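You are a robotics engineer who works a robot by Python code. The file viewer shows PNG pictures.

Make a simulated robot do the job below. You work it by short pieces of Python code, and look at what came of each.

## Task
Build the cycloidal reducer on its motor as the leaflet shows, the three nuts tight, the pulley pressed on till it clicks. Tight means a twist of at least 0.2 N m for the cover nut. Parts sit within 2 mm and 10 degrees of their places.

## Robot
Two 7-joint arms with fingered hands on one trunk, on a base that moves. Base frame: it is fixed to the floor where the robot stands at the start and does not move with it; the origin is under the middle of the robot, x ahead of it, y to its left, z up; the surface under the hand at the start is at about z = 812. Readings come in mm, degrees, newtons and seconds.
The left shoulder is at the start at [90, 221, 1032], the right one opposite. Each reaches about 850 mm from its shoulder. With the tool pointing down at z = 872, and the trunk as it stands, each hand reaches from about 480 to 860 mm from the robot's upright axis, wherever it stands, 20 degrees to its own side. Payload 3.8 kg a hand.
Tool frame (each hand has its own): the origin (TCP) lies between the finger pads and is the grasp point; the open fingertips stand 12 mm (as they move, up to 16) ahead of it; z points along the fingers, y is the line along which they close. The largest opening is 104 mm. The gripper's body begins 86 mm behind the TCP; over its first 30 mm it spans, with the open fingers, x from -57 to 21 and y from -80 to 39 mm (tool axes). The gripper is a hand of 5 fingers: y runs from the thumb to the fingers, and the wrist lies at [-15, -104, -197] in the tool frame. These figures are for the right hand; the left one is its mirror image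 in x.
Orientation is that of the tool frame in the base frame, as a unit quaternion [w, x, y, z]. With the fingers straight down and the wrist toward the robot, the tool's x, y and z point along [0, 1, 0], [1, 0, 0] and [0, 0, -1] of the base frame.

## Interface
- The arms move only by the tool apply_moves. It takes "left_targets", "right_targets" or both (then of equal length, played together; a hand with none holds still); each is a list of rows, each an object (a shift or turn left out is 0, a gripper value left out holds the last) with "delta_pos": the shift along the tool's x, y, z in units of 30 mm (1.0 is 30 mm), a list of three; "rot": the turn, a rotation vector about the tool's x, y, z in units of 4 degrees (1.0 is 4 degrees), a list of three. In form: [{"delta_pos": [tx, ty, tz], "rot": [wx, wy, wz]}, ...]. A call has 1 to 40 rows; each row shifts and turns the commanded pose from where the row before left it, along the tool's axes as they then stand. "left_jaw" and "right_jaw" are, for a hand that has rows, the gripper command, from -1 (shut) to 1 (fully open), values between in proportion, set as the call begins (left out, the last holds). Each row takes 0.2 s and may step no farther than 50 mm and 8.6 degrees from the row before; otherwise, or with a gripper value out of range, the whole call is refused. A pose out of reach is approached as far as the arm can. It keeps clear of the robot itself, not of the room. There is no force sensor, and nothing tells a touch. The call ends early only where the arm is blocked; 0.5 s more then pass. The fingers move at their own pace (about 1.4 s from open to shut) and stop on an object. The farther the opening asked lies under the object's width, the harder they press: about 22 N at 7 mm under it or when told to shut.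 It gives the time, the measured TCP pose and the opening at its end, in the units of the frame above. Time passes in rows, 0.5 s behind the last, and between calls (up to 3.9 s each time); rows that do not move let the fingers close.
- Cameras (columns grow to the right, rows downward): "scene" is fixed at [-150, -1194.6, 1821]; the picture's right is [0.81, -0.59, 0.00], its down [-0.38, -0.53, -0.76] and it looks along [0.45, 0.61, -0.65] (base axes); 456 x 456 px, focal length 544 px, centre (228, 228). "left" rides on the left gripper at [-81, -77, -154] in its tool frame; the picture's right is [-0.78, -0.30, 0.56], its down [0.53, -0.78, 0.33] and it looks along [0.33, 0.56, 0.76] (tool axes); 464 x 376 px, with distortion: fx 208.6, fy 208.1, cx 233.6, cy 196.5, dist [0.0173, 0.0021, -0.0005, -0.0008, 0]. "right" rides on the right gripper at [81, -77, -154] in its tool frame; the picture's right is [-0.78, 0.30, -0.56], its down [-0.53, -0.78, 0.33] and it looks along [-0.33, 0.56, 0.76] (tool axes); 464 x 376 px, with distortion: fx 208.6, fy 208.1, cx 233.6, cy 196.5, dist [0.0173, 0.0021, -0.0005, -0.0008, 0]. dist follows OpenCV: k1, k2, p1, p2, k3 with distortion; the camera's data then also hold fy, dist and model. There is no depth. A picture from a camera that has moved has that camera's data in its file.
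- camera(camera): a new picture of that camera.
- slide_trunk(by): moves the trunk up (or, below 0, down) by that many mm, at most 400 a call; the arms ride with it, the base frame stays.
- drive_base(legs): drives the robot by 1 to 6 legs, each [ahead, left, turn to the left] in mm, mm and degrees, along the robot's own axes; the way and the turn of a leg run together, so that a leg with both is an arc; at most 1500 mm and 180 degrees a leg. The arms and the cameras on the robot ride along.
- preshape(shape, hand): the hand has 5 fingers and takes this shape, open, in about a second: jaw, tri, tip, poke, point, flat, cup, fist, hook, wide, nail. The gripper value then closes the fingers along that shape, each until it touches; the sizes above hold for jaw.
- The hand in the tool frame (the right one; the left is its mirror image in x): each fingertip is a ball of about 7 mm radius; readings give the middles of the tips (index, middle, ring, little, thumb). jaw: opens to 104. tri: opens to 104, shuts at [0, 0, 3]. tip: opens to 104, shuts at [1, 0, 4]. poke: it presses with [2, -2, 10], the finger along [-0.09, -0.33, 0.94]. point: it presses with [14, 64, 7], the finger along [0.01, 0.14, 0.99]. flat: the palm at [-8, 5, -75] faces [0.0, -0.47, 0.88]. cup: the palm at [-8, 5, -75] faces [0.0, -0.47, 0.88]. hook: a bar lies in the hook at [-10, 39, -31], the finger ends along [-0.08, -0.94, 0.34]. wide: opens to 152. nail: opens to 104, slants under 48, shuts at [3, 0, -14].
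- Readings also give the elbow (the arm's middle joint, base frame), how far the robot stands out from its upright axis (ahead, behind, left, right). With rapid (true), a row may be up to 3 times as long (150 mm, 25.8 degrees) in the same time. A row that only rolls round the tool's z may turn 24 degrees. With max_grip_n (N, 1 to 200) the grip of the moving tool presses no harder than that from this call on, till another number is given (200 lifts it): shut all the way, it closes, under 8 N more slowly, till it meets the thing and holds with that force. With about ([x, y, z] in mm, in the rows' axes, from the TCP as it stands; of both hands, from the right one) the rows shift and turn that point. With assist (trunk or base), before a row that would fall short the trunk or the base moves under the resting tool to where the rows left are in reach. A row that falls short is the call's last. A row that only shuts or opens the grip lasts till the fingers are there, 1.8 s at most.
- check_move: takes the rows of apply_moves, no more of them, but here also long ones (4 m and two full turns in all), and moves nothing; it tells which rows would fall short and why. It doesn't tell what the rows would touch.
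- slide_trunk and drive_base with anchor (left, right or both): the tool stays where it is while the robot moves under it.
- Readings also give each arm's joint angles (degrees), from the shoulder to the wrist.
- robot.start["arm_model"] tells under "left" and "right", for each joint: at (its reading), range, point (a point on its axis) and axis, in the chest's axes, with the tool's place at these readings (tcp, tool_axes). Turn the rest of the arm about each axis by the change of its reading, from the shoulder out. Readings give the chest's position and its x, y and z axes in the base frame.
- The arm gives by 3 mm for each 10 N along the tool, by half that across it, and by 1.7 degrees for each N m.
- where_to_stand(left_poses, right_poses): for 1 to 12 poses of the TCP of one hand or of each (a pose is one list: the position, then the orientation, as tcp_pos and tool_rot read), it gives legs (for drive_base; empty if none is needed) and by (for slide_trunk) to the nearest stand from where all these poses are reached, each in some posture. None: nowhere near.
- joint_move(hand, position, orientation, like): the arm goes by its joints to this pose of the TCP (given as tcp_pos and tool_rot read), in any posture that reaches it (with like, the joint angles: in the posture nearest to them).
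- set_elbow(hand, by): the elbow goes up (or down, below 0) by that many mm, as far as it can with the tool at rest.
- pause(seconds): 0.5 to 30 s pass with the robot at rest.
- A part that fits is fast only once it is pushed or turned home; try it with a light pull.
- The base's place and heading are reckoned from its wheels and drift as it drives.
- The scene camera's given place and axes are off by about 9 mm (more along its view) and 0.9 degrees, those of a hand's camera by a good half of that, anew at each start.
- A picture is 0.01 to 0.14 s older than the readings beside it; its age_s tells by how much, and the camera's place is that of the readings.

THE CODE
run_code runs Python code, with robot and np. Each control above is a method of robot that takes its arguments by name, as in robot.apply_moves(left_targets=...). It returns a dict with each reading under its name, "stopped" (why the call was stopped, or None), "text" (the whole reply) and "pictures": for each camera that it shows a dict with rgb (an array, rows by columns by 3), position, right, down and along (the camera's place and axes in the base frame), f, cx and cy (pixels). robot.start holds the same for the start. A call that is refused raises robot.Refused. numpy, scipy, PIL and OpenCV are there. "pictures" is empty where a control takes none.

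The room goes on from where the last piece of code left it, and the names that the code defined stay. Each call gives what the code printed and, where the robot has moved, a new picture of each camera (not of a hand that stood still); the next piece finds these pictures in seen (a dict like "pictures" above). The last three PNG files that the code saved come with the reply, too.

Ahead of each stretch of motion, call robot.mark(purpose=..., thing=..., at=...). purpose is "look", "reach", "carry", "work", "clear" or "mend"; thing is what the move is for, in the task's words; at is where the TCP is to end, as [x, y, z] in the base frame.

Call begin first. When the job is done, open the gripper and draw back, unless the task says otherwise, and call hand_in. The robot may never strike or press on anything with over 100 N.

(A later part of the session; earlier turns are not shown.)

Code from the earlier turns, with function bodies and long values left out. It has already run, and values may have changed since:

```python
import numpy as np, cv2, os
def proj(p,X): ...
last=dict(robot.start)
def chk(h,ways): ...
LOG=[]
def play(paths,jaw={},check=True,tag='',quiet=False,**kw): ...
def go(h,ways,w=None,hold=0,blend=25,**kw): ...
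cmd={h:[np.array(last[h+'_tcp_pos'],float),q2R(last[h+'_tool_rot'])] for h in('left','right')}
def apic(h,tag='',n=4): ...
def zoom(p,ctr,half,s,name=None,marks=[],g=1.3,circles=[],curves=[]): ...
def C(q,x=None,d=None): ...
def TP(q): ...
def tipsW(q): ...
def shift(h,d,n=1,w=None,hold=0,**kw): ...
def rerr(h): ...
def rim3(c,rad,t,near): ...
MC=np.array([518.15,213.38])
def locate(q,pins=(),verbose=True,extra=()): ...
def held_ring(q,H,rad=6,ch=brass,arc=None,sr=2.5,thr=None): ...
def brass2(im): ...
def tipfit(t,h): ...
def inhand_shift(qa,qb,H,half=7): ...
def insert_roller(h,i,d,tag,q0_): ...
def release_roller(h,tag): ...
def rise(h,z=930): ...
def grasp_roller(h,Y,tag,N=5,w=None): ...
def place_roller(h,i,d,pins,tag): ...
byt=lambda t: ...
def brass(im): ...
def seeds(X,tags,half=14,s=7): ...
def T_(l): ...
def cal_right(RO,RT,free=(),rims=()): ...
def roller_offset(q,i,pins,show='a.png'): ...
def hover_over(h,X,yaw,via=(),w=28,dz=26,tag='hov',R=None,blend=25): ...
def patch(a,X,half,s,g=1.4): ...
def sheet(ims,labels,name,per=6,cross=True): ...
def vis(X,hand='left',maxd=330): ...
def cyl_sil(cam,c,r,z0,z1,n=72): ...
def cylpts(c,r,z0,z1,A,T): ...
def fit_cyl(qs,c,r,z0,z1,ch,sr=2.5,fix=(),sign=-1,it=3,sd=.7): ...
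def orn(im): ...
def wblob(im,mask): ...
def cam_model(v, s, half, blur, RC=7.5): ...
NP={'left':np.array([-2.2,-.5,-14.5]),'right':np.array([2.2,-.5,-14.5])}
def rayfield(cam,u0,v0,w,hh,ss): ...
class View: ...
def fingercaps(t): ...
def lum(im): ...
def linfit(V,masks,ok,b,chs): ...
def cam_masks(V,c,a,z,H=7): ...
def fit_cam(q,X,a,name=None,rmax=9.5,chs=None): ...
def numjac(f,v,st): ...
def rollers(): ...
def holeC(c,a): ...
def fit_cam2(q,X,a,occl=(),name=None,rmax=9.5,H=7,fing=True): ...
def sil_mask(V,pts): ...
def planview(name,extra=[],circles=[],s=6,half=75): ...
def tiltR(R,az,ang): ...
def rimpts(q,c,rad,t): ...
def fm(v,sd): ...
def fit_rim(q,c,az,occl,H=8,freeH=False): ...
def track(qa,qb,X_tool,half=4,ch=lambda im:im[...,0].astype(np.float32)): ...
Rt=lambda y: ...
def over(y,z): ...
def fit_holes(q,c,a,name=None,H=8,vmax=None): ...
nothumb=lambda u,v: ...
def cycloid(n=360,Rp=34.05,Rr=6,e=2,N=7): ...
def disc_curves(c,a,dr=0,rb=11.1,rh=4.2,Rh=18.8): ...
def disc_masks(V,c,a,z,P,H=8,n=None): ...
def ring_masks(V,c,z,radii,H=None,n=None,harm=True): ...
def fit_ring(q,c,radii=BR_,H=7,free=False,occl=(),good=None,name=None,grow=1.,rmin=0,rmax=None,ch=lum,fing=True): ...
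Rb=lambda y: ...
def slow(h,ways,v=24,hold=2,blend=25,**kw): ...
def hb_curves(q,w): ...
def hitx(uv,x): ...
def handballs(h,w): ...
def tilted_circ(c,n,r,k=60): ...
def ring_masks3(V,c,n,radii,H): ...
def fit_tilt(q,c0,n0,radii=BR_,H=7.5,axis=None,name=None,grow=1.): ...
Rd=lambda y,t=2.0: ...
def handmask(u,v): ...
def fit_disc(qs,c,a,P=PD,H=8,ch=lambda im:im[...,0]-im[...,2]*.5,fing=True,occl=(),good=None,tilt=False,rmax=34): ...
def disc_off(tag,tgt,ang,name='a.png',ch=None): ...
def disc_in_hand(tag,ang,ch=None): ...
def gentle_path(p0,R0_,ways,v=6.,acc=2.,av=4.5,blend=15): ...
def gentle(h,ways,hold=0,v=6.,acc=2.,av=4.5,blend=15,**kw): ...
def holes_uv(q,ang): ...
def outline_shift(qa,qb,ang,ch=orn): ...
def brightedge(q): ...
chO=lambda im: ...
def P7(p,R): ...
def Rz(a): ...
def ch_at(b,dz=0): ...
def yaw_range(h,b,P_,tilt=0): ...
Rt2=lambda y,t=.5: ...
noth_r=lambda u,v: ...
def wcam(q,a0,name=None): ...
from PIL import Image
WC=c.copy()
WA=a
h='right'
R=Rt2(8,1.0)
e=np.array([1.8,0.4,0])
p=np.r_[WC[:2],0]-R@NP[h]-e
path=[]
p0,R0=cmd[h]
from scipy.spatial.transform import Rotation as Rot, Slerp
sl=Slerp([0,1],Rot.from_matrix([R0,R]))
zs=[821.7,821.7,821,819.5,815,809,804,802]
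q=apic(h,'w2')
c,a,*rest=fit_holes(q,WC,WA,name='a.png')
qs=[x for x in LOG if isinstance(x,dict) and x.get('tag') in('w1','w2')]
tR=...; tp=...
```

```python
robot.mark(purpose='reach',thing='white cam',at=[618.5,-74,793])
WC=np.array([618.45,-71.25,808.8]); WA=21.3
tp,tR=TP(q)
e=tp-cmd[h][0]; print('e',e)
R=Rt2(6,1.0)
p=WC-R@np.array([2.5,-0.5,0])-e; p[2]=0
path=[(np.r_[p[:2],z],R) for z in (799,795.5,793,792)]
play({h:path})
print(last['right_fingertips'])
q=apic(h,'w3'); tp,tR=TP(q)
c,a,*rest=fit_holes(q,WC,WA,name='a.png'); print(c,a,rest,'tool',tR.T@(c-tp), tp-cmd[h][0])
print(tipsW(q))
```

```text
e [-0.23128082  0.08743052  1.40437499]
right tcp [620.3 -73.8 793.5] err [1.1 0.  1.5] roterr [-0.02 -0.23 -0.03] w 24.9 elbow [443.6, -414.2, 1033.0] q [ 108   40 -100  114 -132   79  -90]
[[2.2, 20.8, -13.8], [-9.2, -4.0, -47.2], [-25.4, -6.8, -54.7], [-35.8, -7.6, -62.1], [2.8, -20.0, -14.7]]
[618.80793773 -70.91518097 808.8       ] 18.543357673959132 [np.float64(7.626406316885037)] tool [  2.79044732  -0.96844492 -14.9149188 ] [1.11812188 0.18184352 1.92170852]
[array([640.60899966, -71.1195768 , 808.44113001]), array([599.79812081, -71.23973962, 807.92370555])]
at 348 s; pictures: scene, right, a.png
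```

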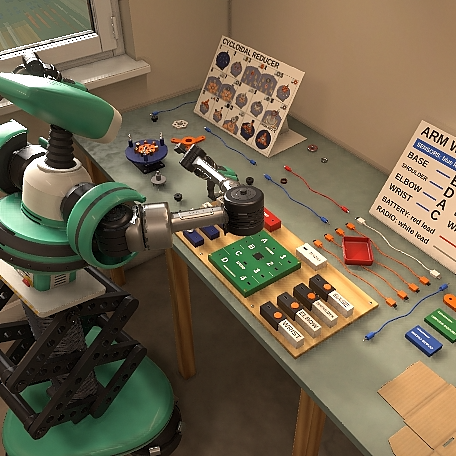

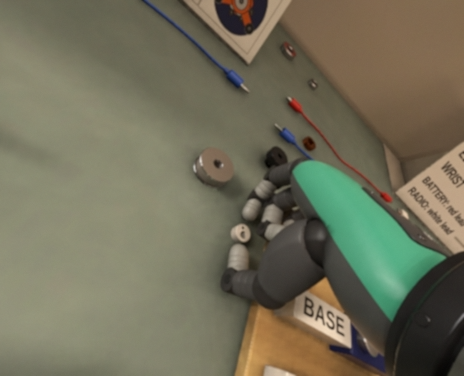

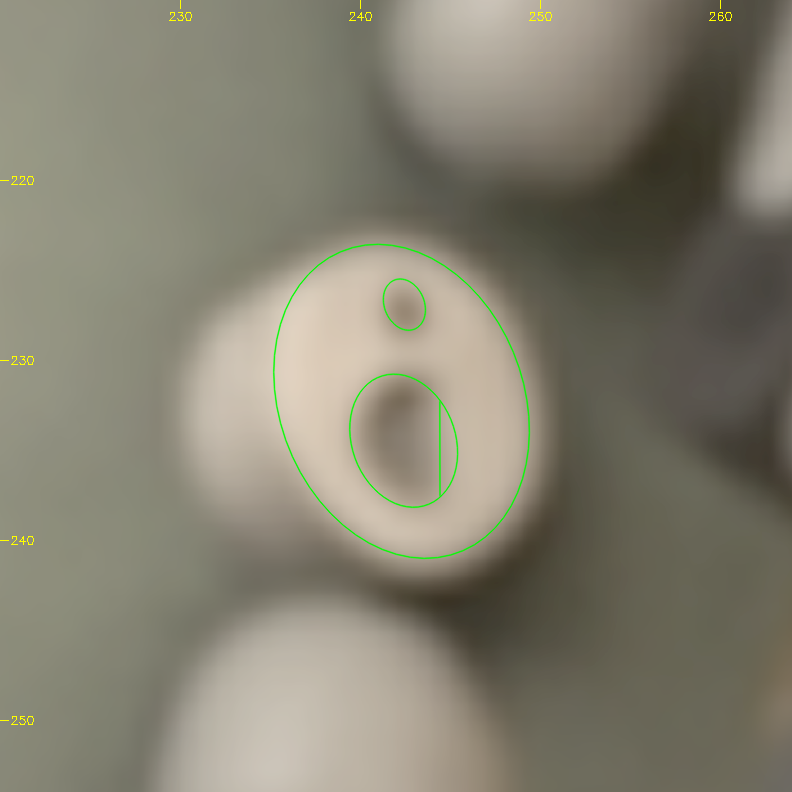

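```python
cam=C(q); T=tipsW(q)
def sil(X,r=7):
    d=X-cam['position']; d/=np.linalg.norm(d); u=np.cross(d,[0,0,1]); u/=np.linalg.norm(u); v=np.cross(d,u)
    t=np.linspace(0,2*np.pi,50); return X+r*(np.cos(t)[:,None]*u+np.sin(t)[:,None]*v)
try:
    zoom(cam,proj(cam,c),36,11,'a.png',curves=[sil(T[0]),sil(T[1]),np.linspace(T[0],T[1],20)])
except Exception as ex:
    print(ex)
```

```text
at 348 s; pictures: a.png
```

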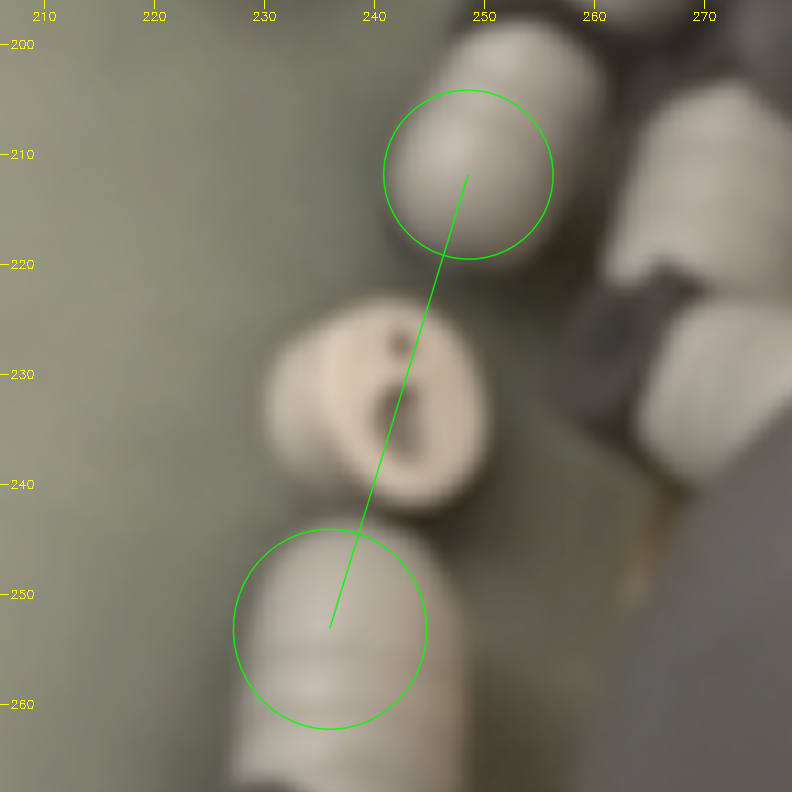

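```python
shift(h,[-0.6,0.5,-1.2],n=1)
print(rerr(h),last['right_fingertips'])
play({h:[cmd[h]]*1},jaw={h:0},max_grip_n=2.5)
print(rerr(h),last['right_fingertips'])
q=apic(h,'w4'); tp,tR=TP(q)
c,a,*rest=fit_holes(q,WC,WA,name='a.png'); print(c,a,rest,'tool',tR.T@(c-tp), tp-cmd[h][0],q['w'])
print(tipsW(q))
cam=C(q); T=tipsW(q)
zoom(cam,proj(cam,c),36,11,'b.png',curves=[sil(T[0]),sil(T[1]),np.linspace(T[0],T[1],20)])
```

```text
right tcp [620.4 -72.  793.2] err [1.8 1.3 2.4] roterr [ 0.14 -0.23  0.06] w 25.3 elbow [446.1, -408.8, 1035.1] q [ 108   40 -100  113 -132   79  -90]
[1.77537665 1.3283416  2.4       ] [[2.2, 20.8, -13.8], [-9.2, -4.0, -47.2], [-25.4, -6.8, -54.7], [-35.8, -7.6, -62.1], [2.8, -20.0, -14.7]]
right tcp [620.5 -71.9 793.1] err [1.9 1.4 2.3] roterr [ 0.14 -0.23  0.06] w 11.4 elbow [445.2, -409.8, 1037.0] q [ 108   40 -100  113 -132   79  -90]
[1.87537665 1.4283416  2.3       ] [[3.5, 12.2, -14.2], [-9.1, -3.9, -48.9], [-24.9, -6.8, -57.2], [-37.6, -7.9, -63.1], [2.3, -15.9, -15.6]]
[618.33685222 -71.63097785 808.8       ] 18.683084898581665 [np.float64(10.004313680458372)] tool [  0.5755469   -1.2282219  -15.09617007] [1.47669039 1.22429074 2.953505  ] 11.4
[array([631.73062379, -68.45147344, 808.38729555]), array([603.62652202, -70.18362197, 808.79854375])]
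at 350 s; pictures: scene, right, a.png, b.png
```

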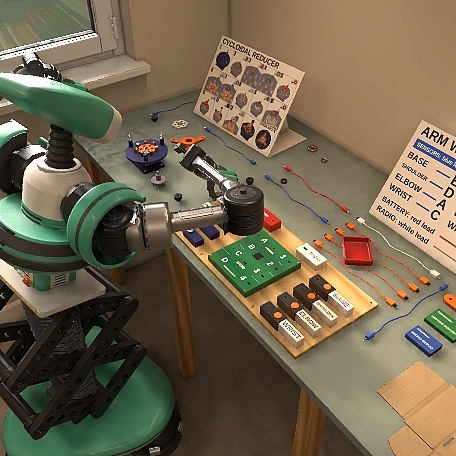

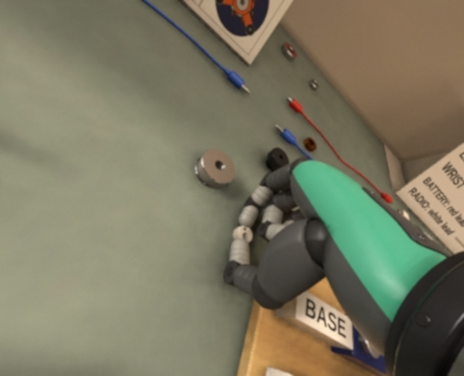

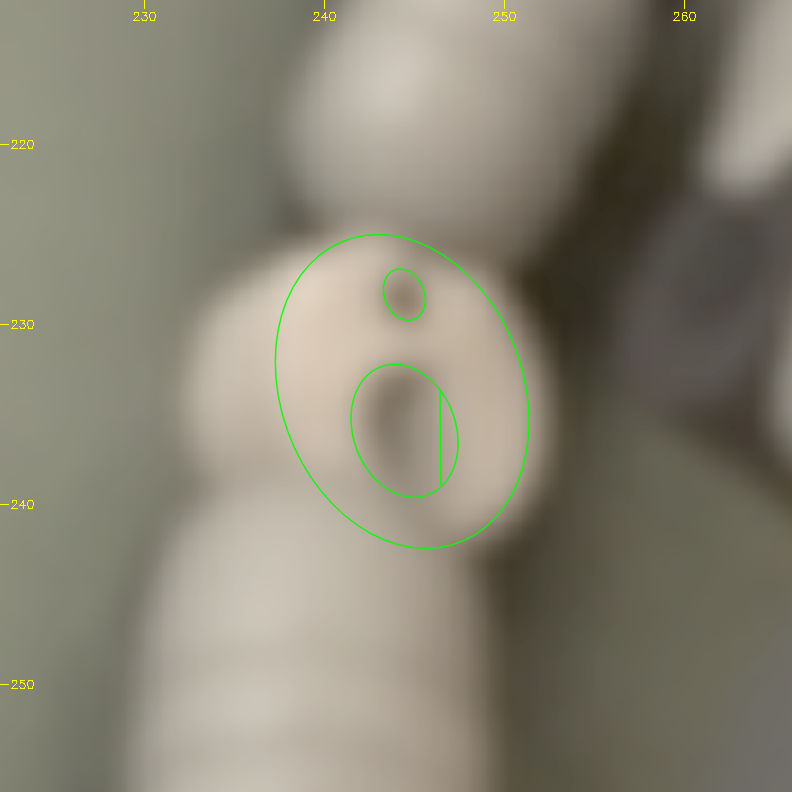

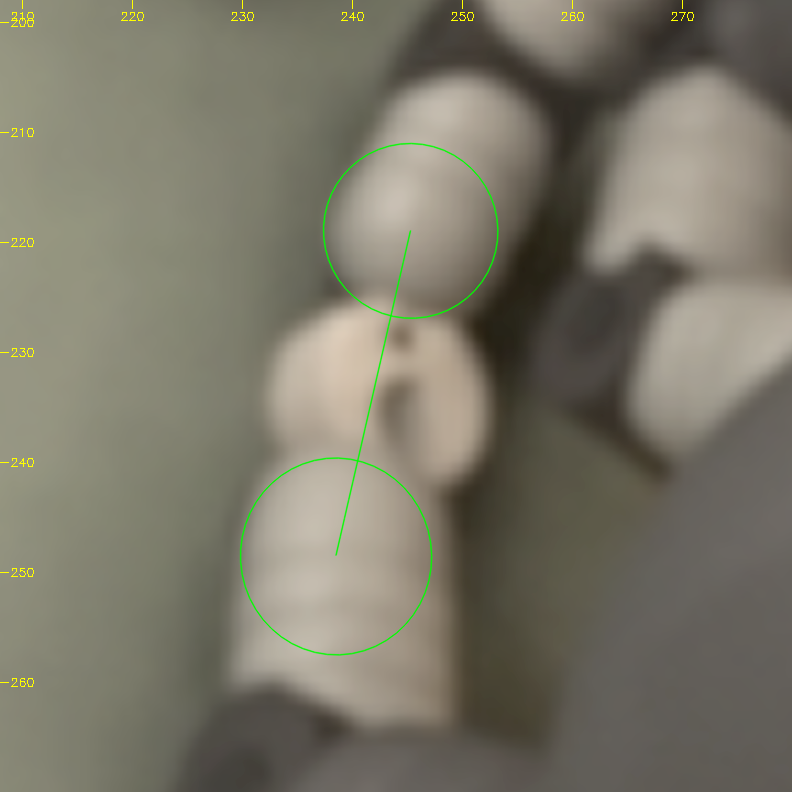

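```python
robot.mark(purpose='mend',thing='white cam',at=[619.5,-74,793])
p0,R=cmd[h]
d=R@np.array([-1.9,-0.3,0]); d[2]=0
play({h:[(p0,R),(p0,R),(p0+d,R)]},jaw={h:21})
q=apic(h,'w5'); tp,tR=TP(q)
c,a,*rest=fit_holes(q,WC,WA,name='a.png'); print(c,a,rest,'tool',tR.T@(c-tp), tp-cmd[h][0],q['w'])
print(tipsW(q),q['tips'][[0,4]])
cam=C(q); T=tipsW(q)
zoom(cam,proj(cam,c),36,11,'b.png',curves=[sil(T[0]),sil(T[1]),np.linspace(T[0],T[1],20)])
```

```text
right tcp [619.7 -73.1 792.2] err [1.3 2.1 1.4] roterr [ 0.14 -0.23  0.06] w 22.2 elbow [446.6, -411.9, 1034.2] q [ 108   40 -100  114 -132   79  -90]
[619.33092476 -71.59413275 808.8       ] 17.75563982897589 [np.float64(7.53564281666697)] tool [  2.51097162  -0.37609713 -15.85106099] [1.94679592 1.21635027 2.16067467] 22.2
[array([635.77070395, -70.7948032 , 806.92432986]), array([599.17051323, -72.56750263, 807.04084655])] [[  3.   16.  -13.4]
 [  1.9 -20.6 -14.8]]
at 351 s; pictures: scene, right, a.png, b.png
```

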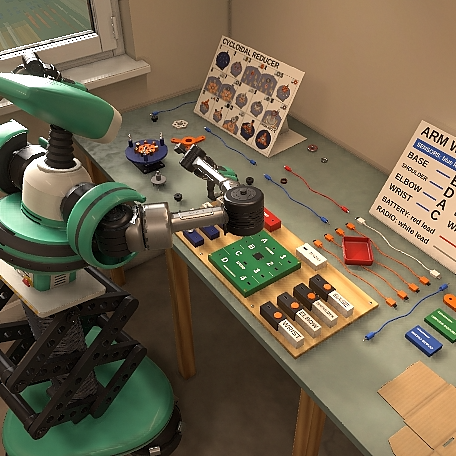

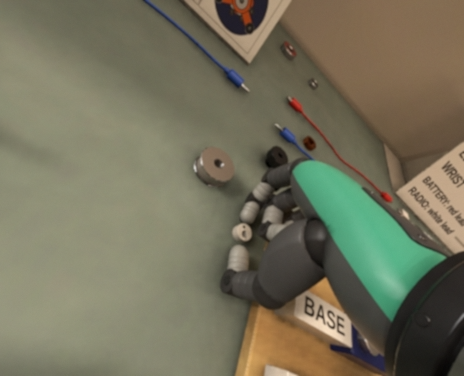

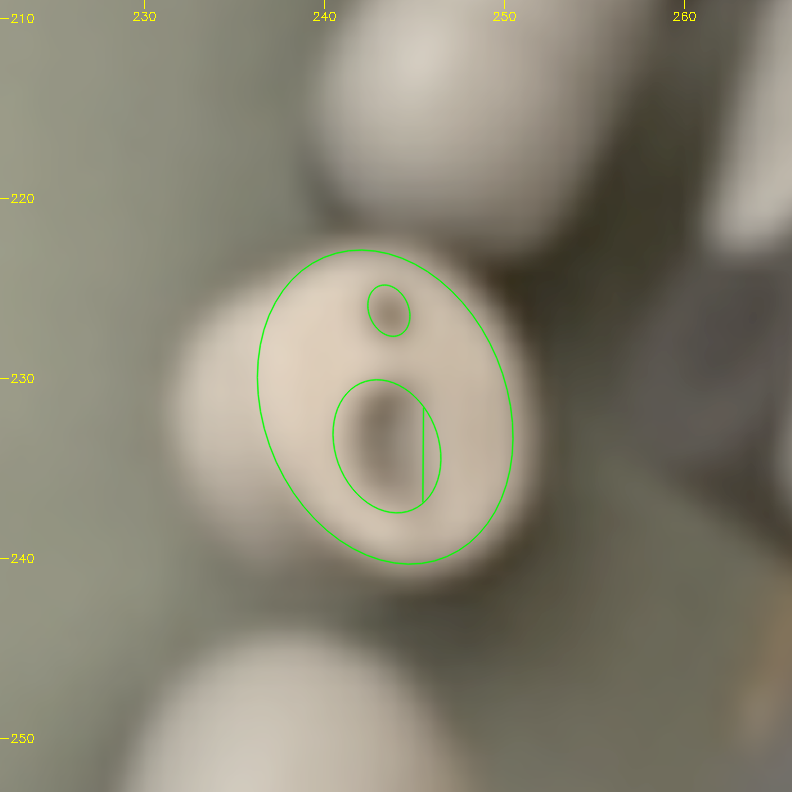

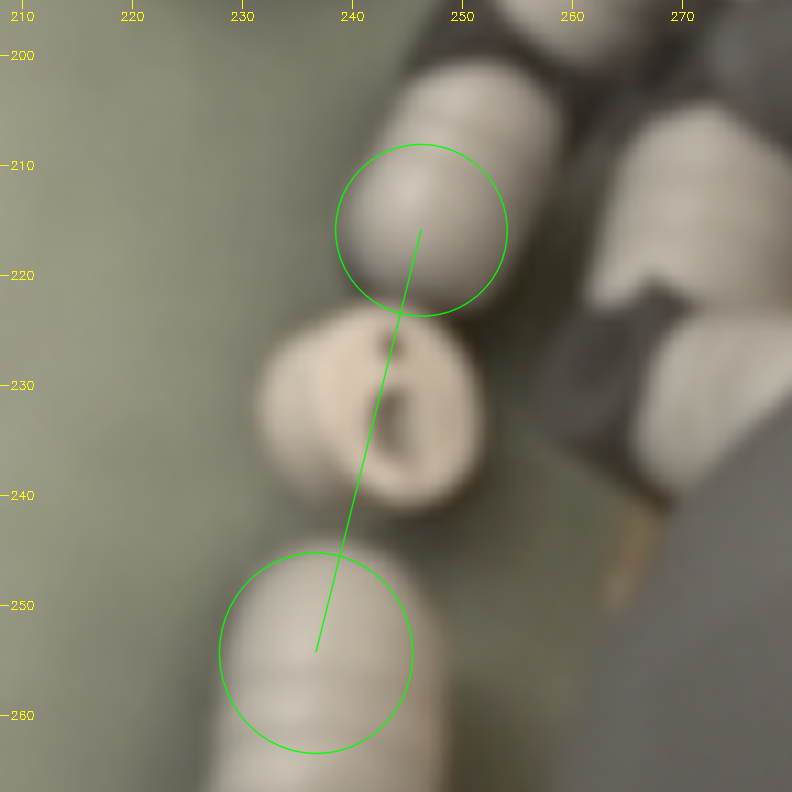

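```python
robot.mark(purpose='reach',thing='white cam',at=[619.5,-74,793])
play({h:[cmd[h]]},jaw={h:0},max_grip_n=2.5)
q=apic(h,'w6',n=2); tp,tR=TP(q)
print(q['w'],q['tips'][[0,4]].tolist(), tp)
c,a,*rest=fit_holes(q,np.array([618.7,-71.6,808.8]),19,name='a.png',vmax=noth_r if False else None); print(c,a,rest,'tool',tR.T@(c-tp))
ct=tR.T@(c-tp)
if abs(ct[0]-2.5)<1.6 and q['w']>9:
    robot.mark(purpose='carry',thing='white cam',at=[520,213,862])
    p0,R=cmd[h]
    play({h:[(p0+[0,0,z],R) for z in (2,6,12,18)]})
    q=apic(h,'w7',n=2); tp,tR=TP(q)
    print(q['w'],q['tips'][[0,4]].tolist(), tp)
    c,a,*rest=fit_holes(q,tp+tR@ct,19,name='b.png'); print(c,a,rest,'tool',tR.T@(c-tp))
```

```text
right tcp [620.2 -73.9 794.2] err [1.8 1.3 3.4] roterr [ 0.14 -0.23  0.06] w 9.4 elbow [446.7, -411.0, 1035.5] q [ 108   40 -100  114 -132   79  -90]
9.4 [[2.8, 9.8, -13.4], [2.6, -16.3, -14.6]] [619.85275411 -73.84227776 793.75171492]
[616.60596118 -71.49571114 808.8       ] 20.79335799233929 [np.float64(10.087197114239997)] tool [  2.47692538  -2.66451754 -15.14146988]
right tcp [620.4 -75.1 810.4] err [2.  0.1 1.6] roterr [ 0.14 -0.23  0.06] w 10.6 elbow [444.2, -414.5, 1041.4] q [ 110   40  -98  114 -130   80  -91]
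10.6 [[2.3, 11.3, -14.1], [2.1, -15.1, -15.4]] [619.53189314 -74.58720334 810.46828888]
[616.90414528 -72.49167921 825.51588573] 19.13041294688017 [np.float64(9.415180718564878)] tool [  2.21862201  -2.04410476 -15.12037708]
at 353 s; pictures: scene, right, a.png, b.png
```

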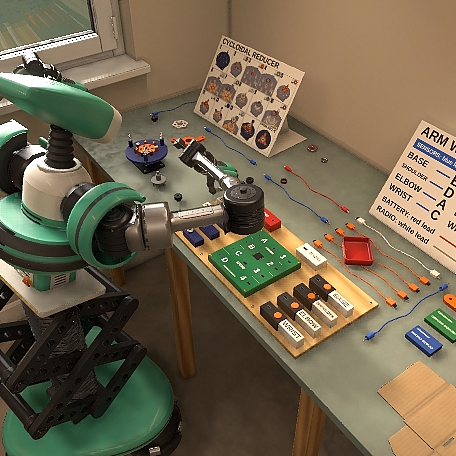

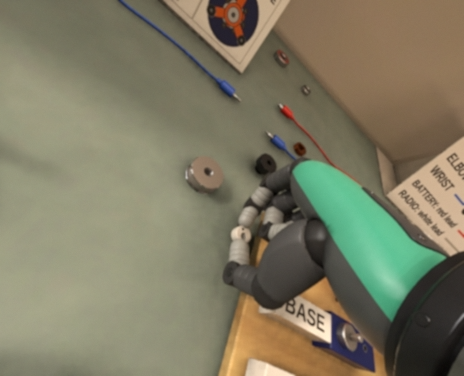

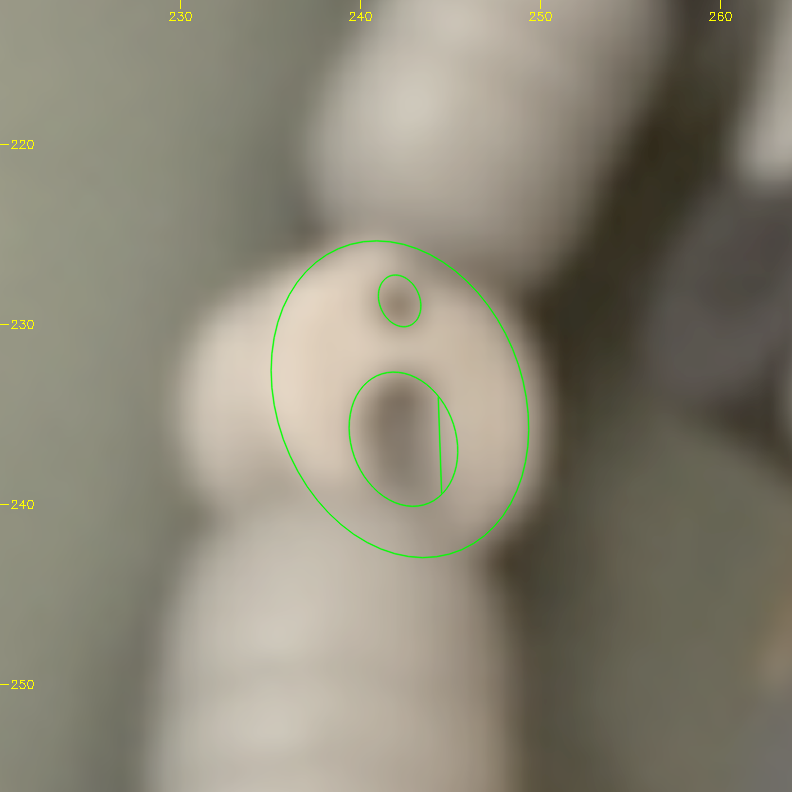

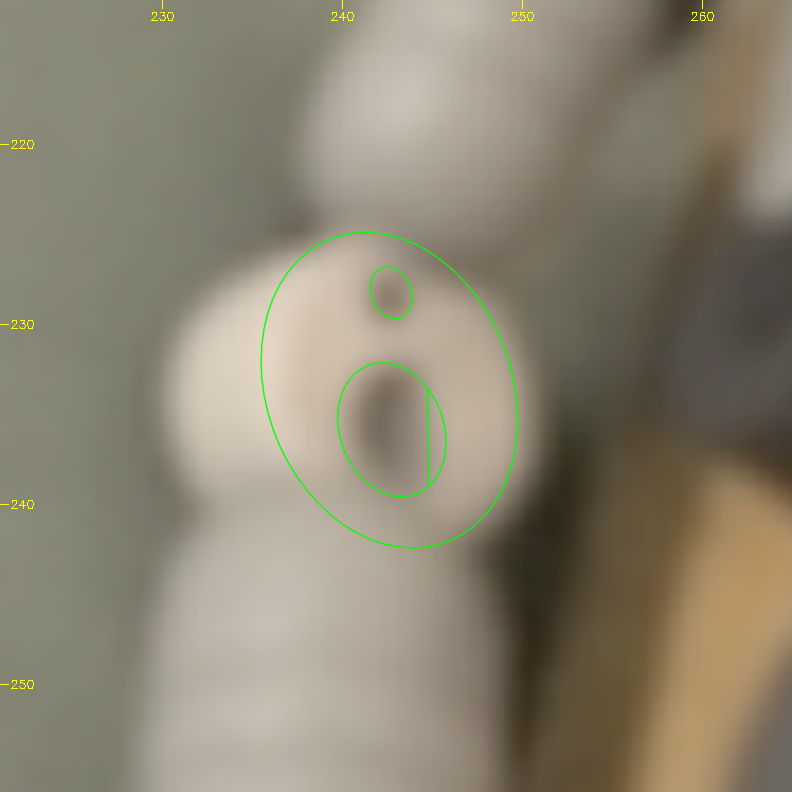

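```python
HC=np.array([2.3,-2.2,-15.1])
R=Rt2(75.3,1.0); e=np.array([1.5,0.8,1.3])
tgt=np.array([MC[0],MC[1]+2,883.5])
p=tgt-R@HC-e; print(p)
ways=[(np.array([600,0,850.]),Rt2(22,1)),(np.array([560,125,900.]),Rt2(55,1)),(np.r_[p[:2],899],R),(p,R)]
gentle(h,ways,v=20,acc=4,av=4.5,blend=25)
q=apic(h,'w8',n=3); print(q['w'],q['tips'][[0,4]].tolist())
q['d']=locate(q) if False else q.get('d',None)
if q['d'] is None: q.pop('d')
o=locate(q); print(o, q.get('d'))
tp,tR=TP(q)
c,a,*rest=fit_holes(q,tp+tR@HC,89,name='a.png'); print(c,a,rest,'tool',tR.T@(c-tp),'hole',holeC(c,a)[:2]-MC)
zoom(C(q),proj(C(q),c),60,7,'b.png')
```

```text
[519.69463451 216.32824116 867.17289604]
rows 22
right tcp [521.1 216.7 867. ] err [ 1.4  0.4 -0.2] roterr [-0.24 -0.31 -0.34] w 0.0 elbow [460.1, -219.5, 1048.1] q [ 109    1  -88   80 -102   56 -157]
0.0 [[4.6, 3.4, -13.2], [1.9, -7.0, -14.8]]
locate [ 0.05  1.4  -0.45  0.01 -0.14 -0.  ] rim pts 97 med 0.16 pins []
[ 5.03771329e-02  1.40180328e+00 -4.51436823e-01  1.23813288e-02 -1.35827079e-01 -8.15014761e-04] [ 5.03771329e-02  1.40180328e+00 -4.51436823e-01  1.23813288e-02 -1.35827079e-01 -8.15014761e-04]
[517.29225601 217.02706324 882.50131348] 82.35110586094136 [np.float64(15.450514100493939)] tool [  2.68160013  -1.86891243 -15.09243374] hole [-1.12394841  1.66485861]
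at 358 s; pictures: scene, right, a.png, b.png
```

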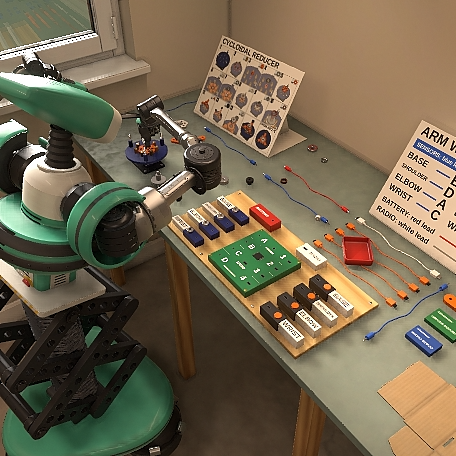

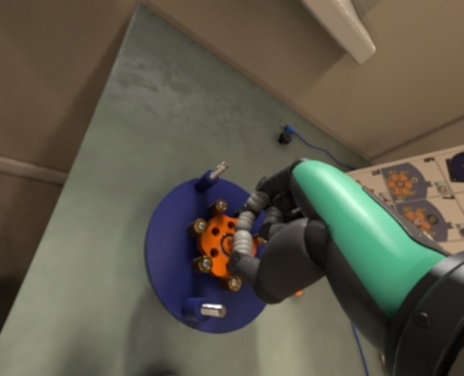

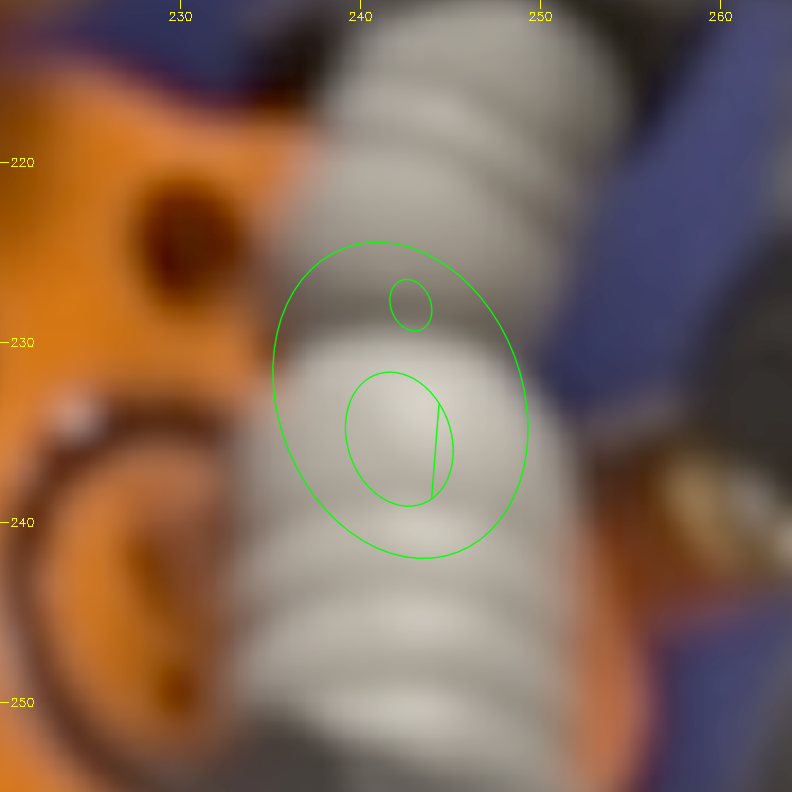

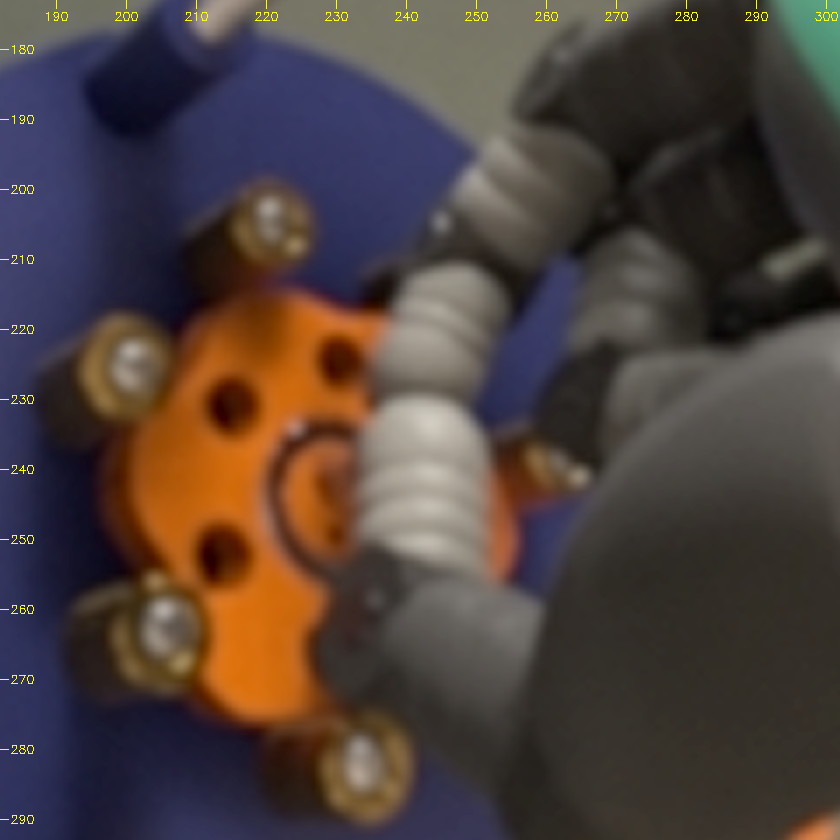

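```python
s=apic('scene','s',n=4) if False else None
ims=[robot.camera(camera='scene')['pictures']['scene'] for _ in range(4)]
im=np.mean([x['rgb'] for x in ims],0).astype(np.uint8)
Image.fromarray(im[110:260,100:300]).resize((1200,900),Image.LANCZOS).save('a.png')
ql=apic('left','l1')
Image.fromarray(np.clip(ql['rgb'],0,255).astype(np.uint8)).resize((1392,1128),Image.LANCZOS).save('b.png')
Image.fromarray(np.clip(q['rgb'],0,255).astype(np.uint8)).resize((1392,1128),Image.LANCZOS).save('c.png')
```

```text
at 358 s; pictures: a.png, b.png, c.png
```

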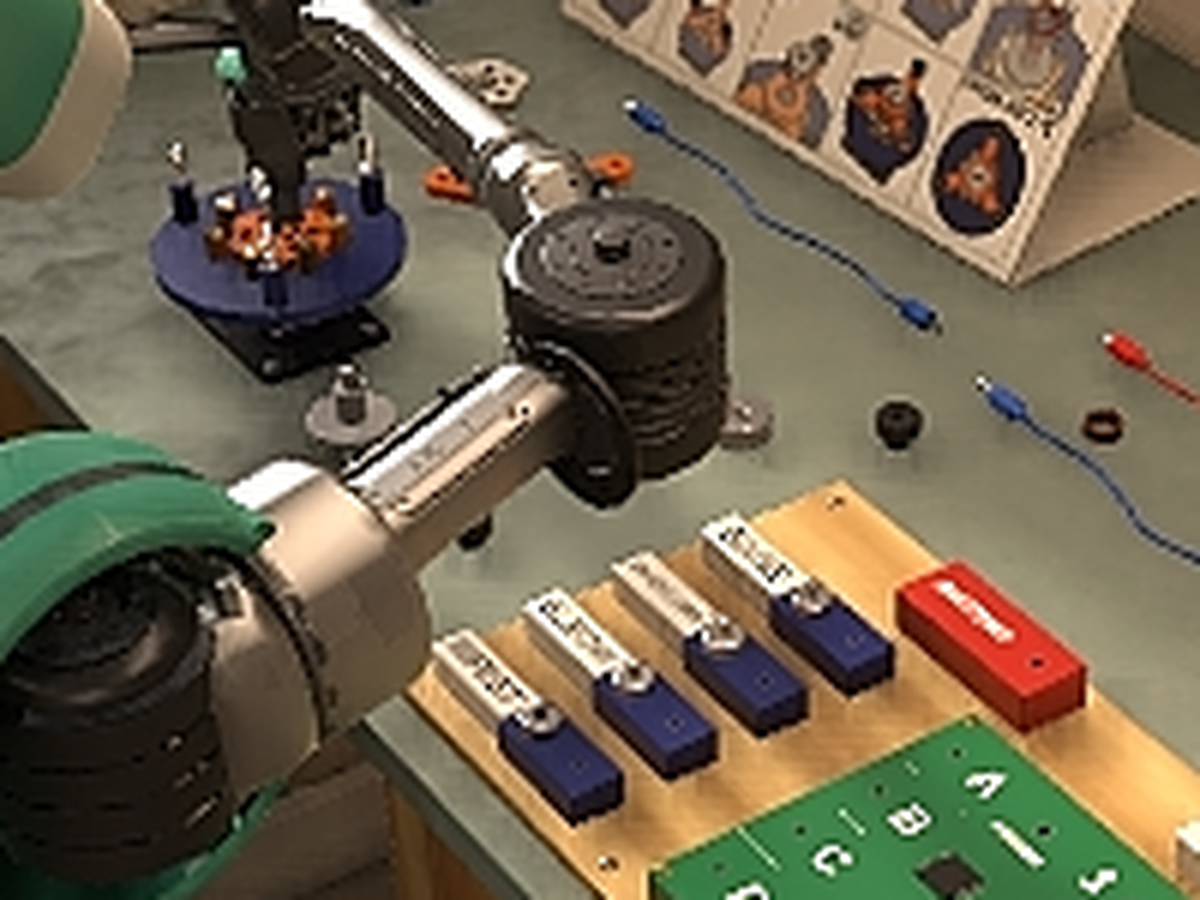

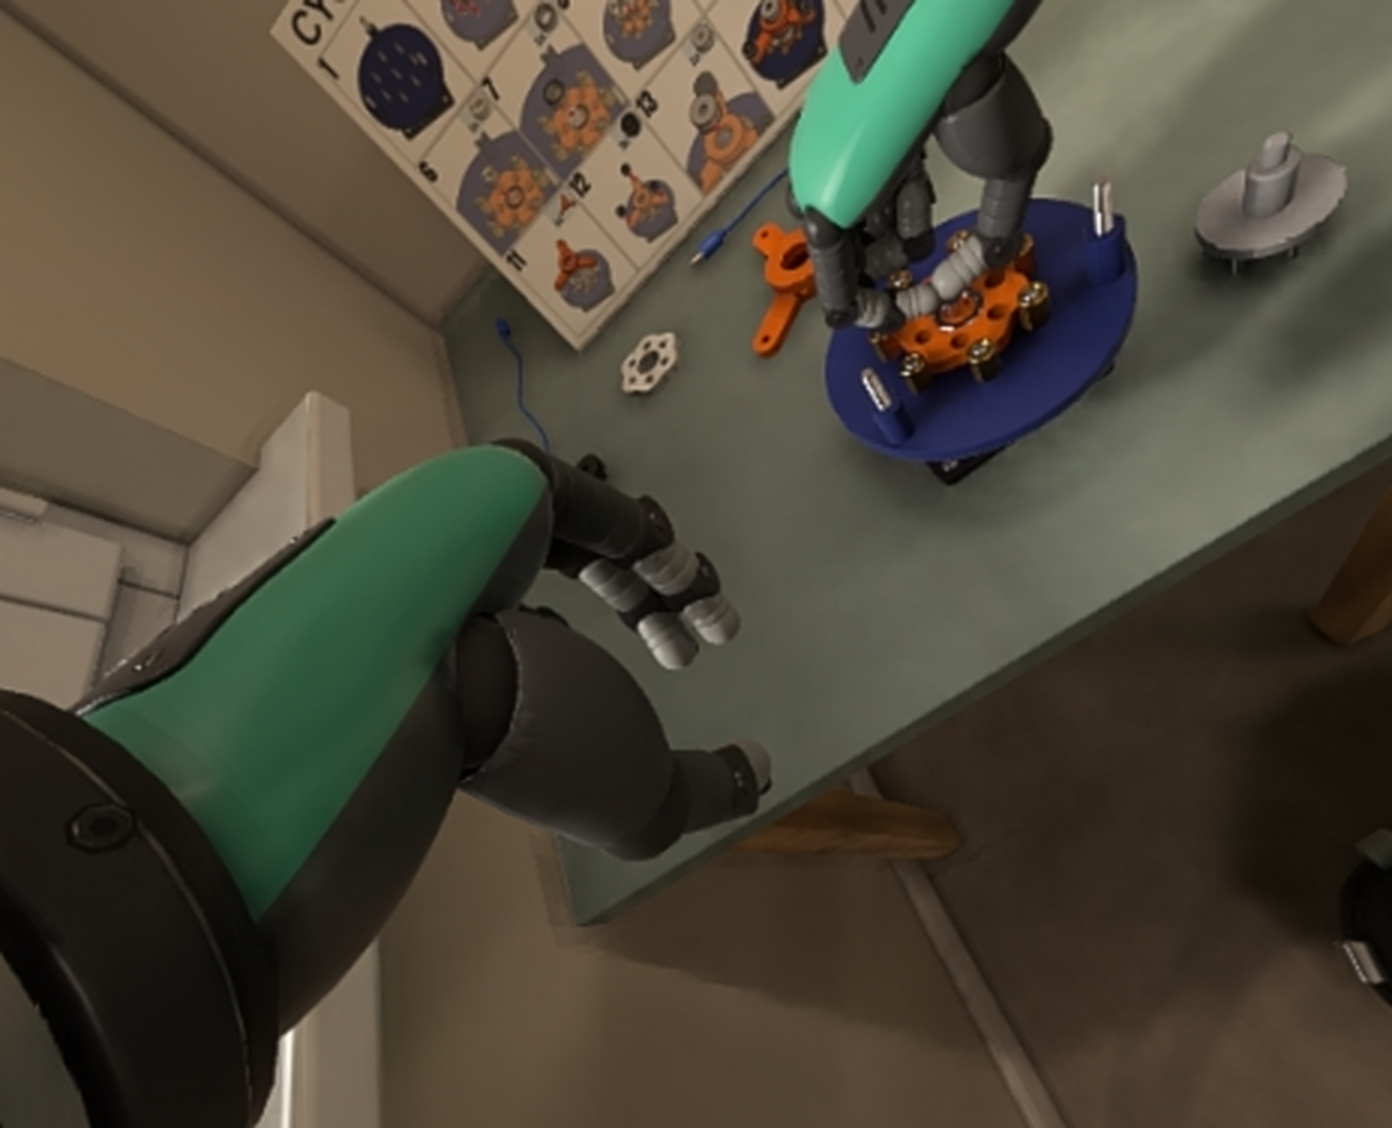

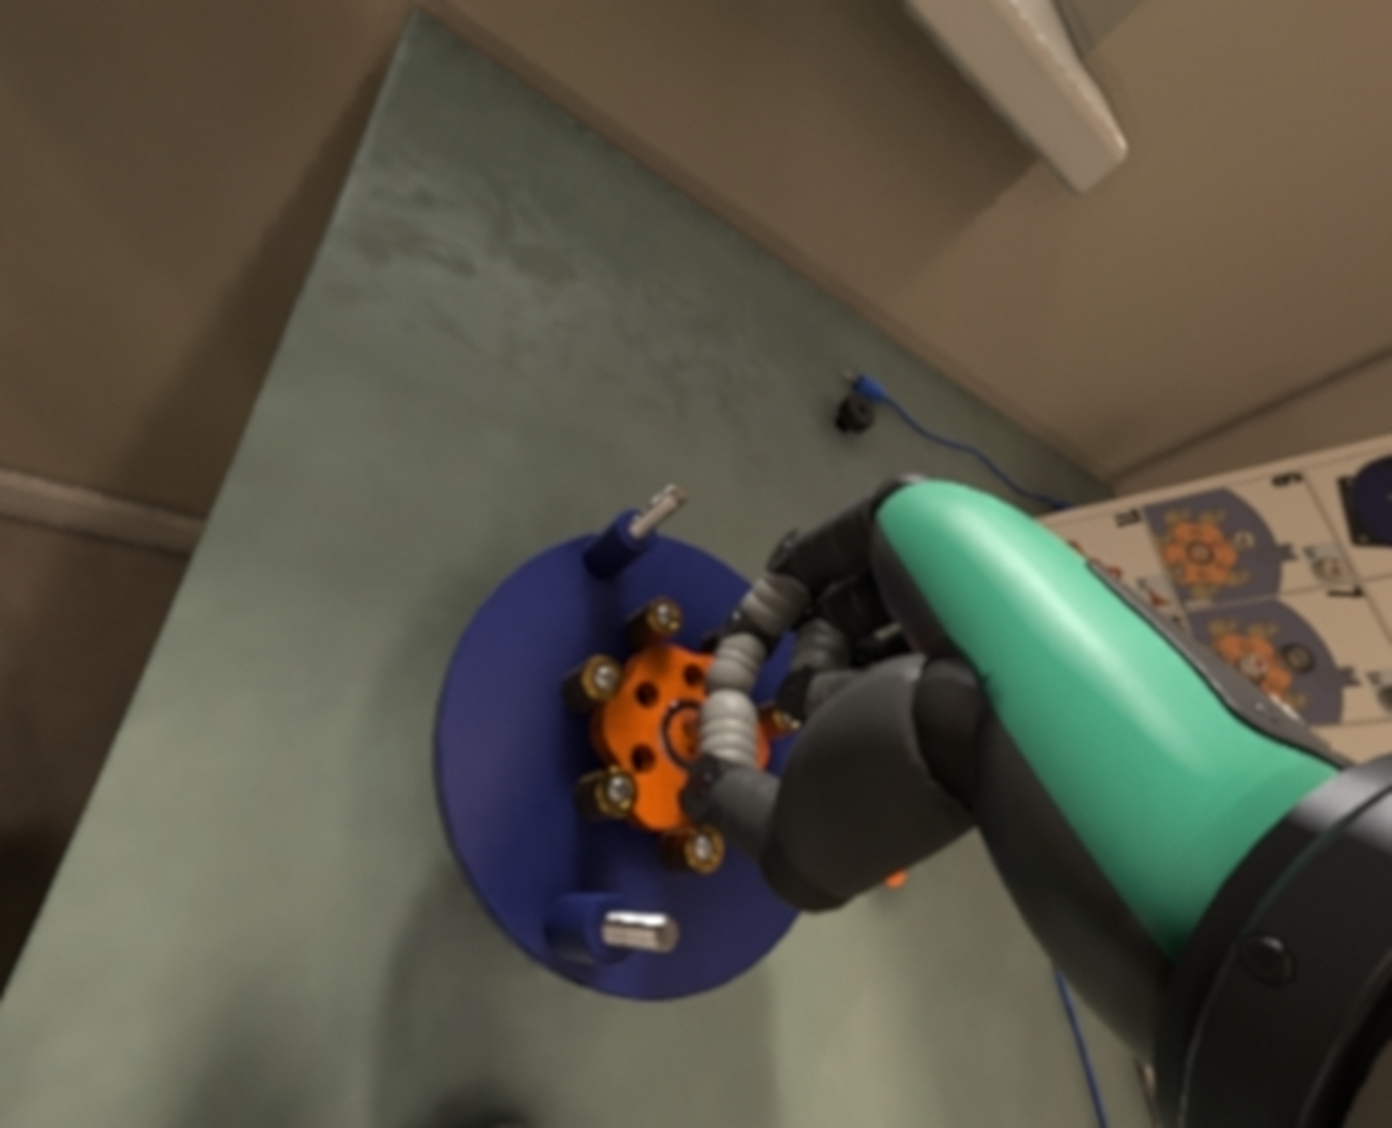

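```python
robot.mark(purpose='mend',thing='white cam',at=[585,40,890])
p0,R0=cmd[h]
go(h,[(p0+[0,0,34],R0),(np.array([560,125,905.]),Rt2(50,1)),(np.array([590,30,890.]),Rt2(20,1))],w=26)
q=apic(h,'w9',n=3)
Image.fromarray(np.clip(q['rgb'],0,255).astype(np.uint8)).resize((1392,1128),Image.LANCZOS).save('c.png')
ims=[robot.camera(camera='scene')['pictures']['scene'] for _ in range(4)]
im=np.mean([x['rgb'] for x in ims],0).astype(np.uint8)
Image.fromarray(im[110:260,100:300]).resize((1200,900),Image.LANCZOS).save('a.png')
```

```text
NOT MOVED: right hand would fall short: row 3, 4, 5, 6, 7, 8 (row 3: joint 7 at its end (1 is at the shoulder); short by 8.0 mm and 4.0 degrees; another posture of the arm reaches the last pose; with assist the robot looks for a place from which the rows are in reach)
right fingertips at the last pose, as now bent (base frame): [[587.0, 34.0, 905.0], [599.0, 24.0, 943.0], [616.0, 22.0, 951.0], [628.0, 20.0, 958.0], [590.0, 23.0, 906.0]]
at 358 s; pictures: scene, c.png, a.png
```

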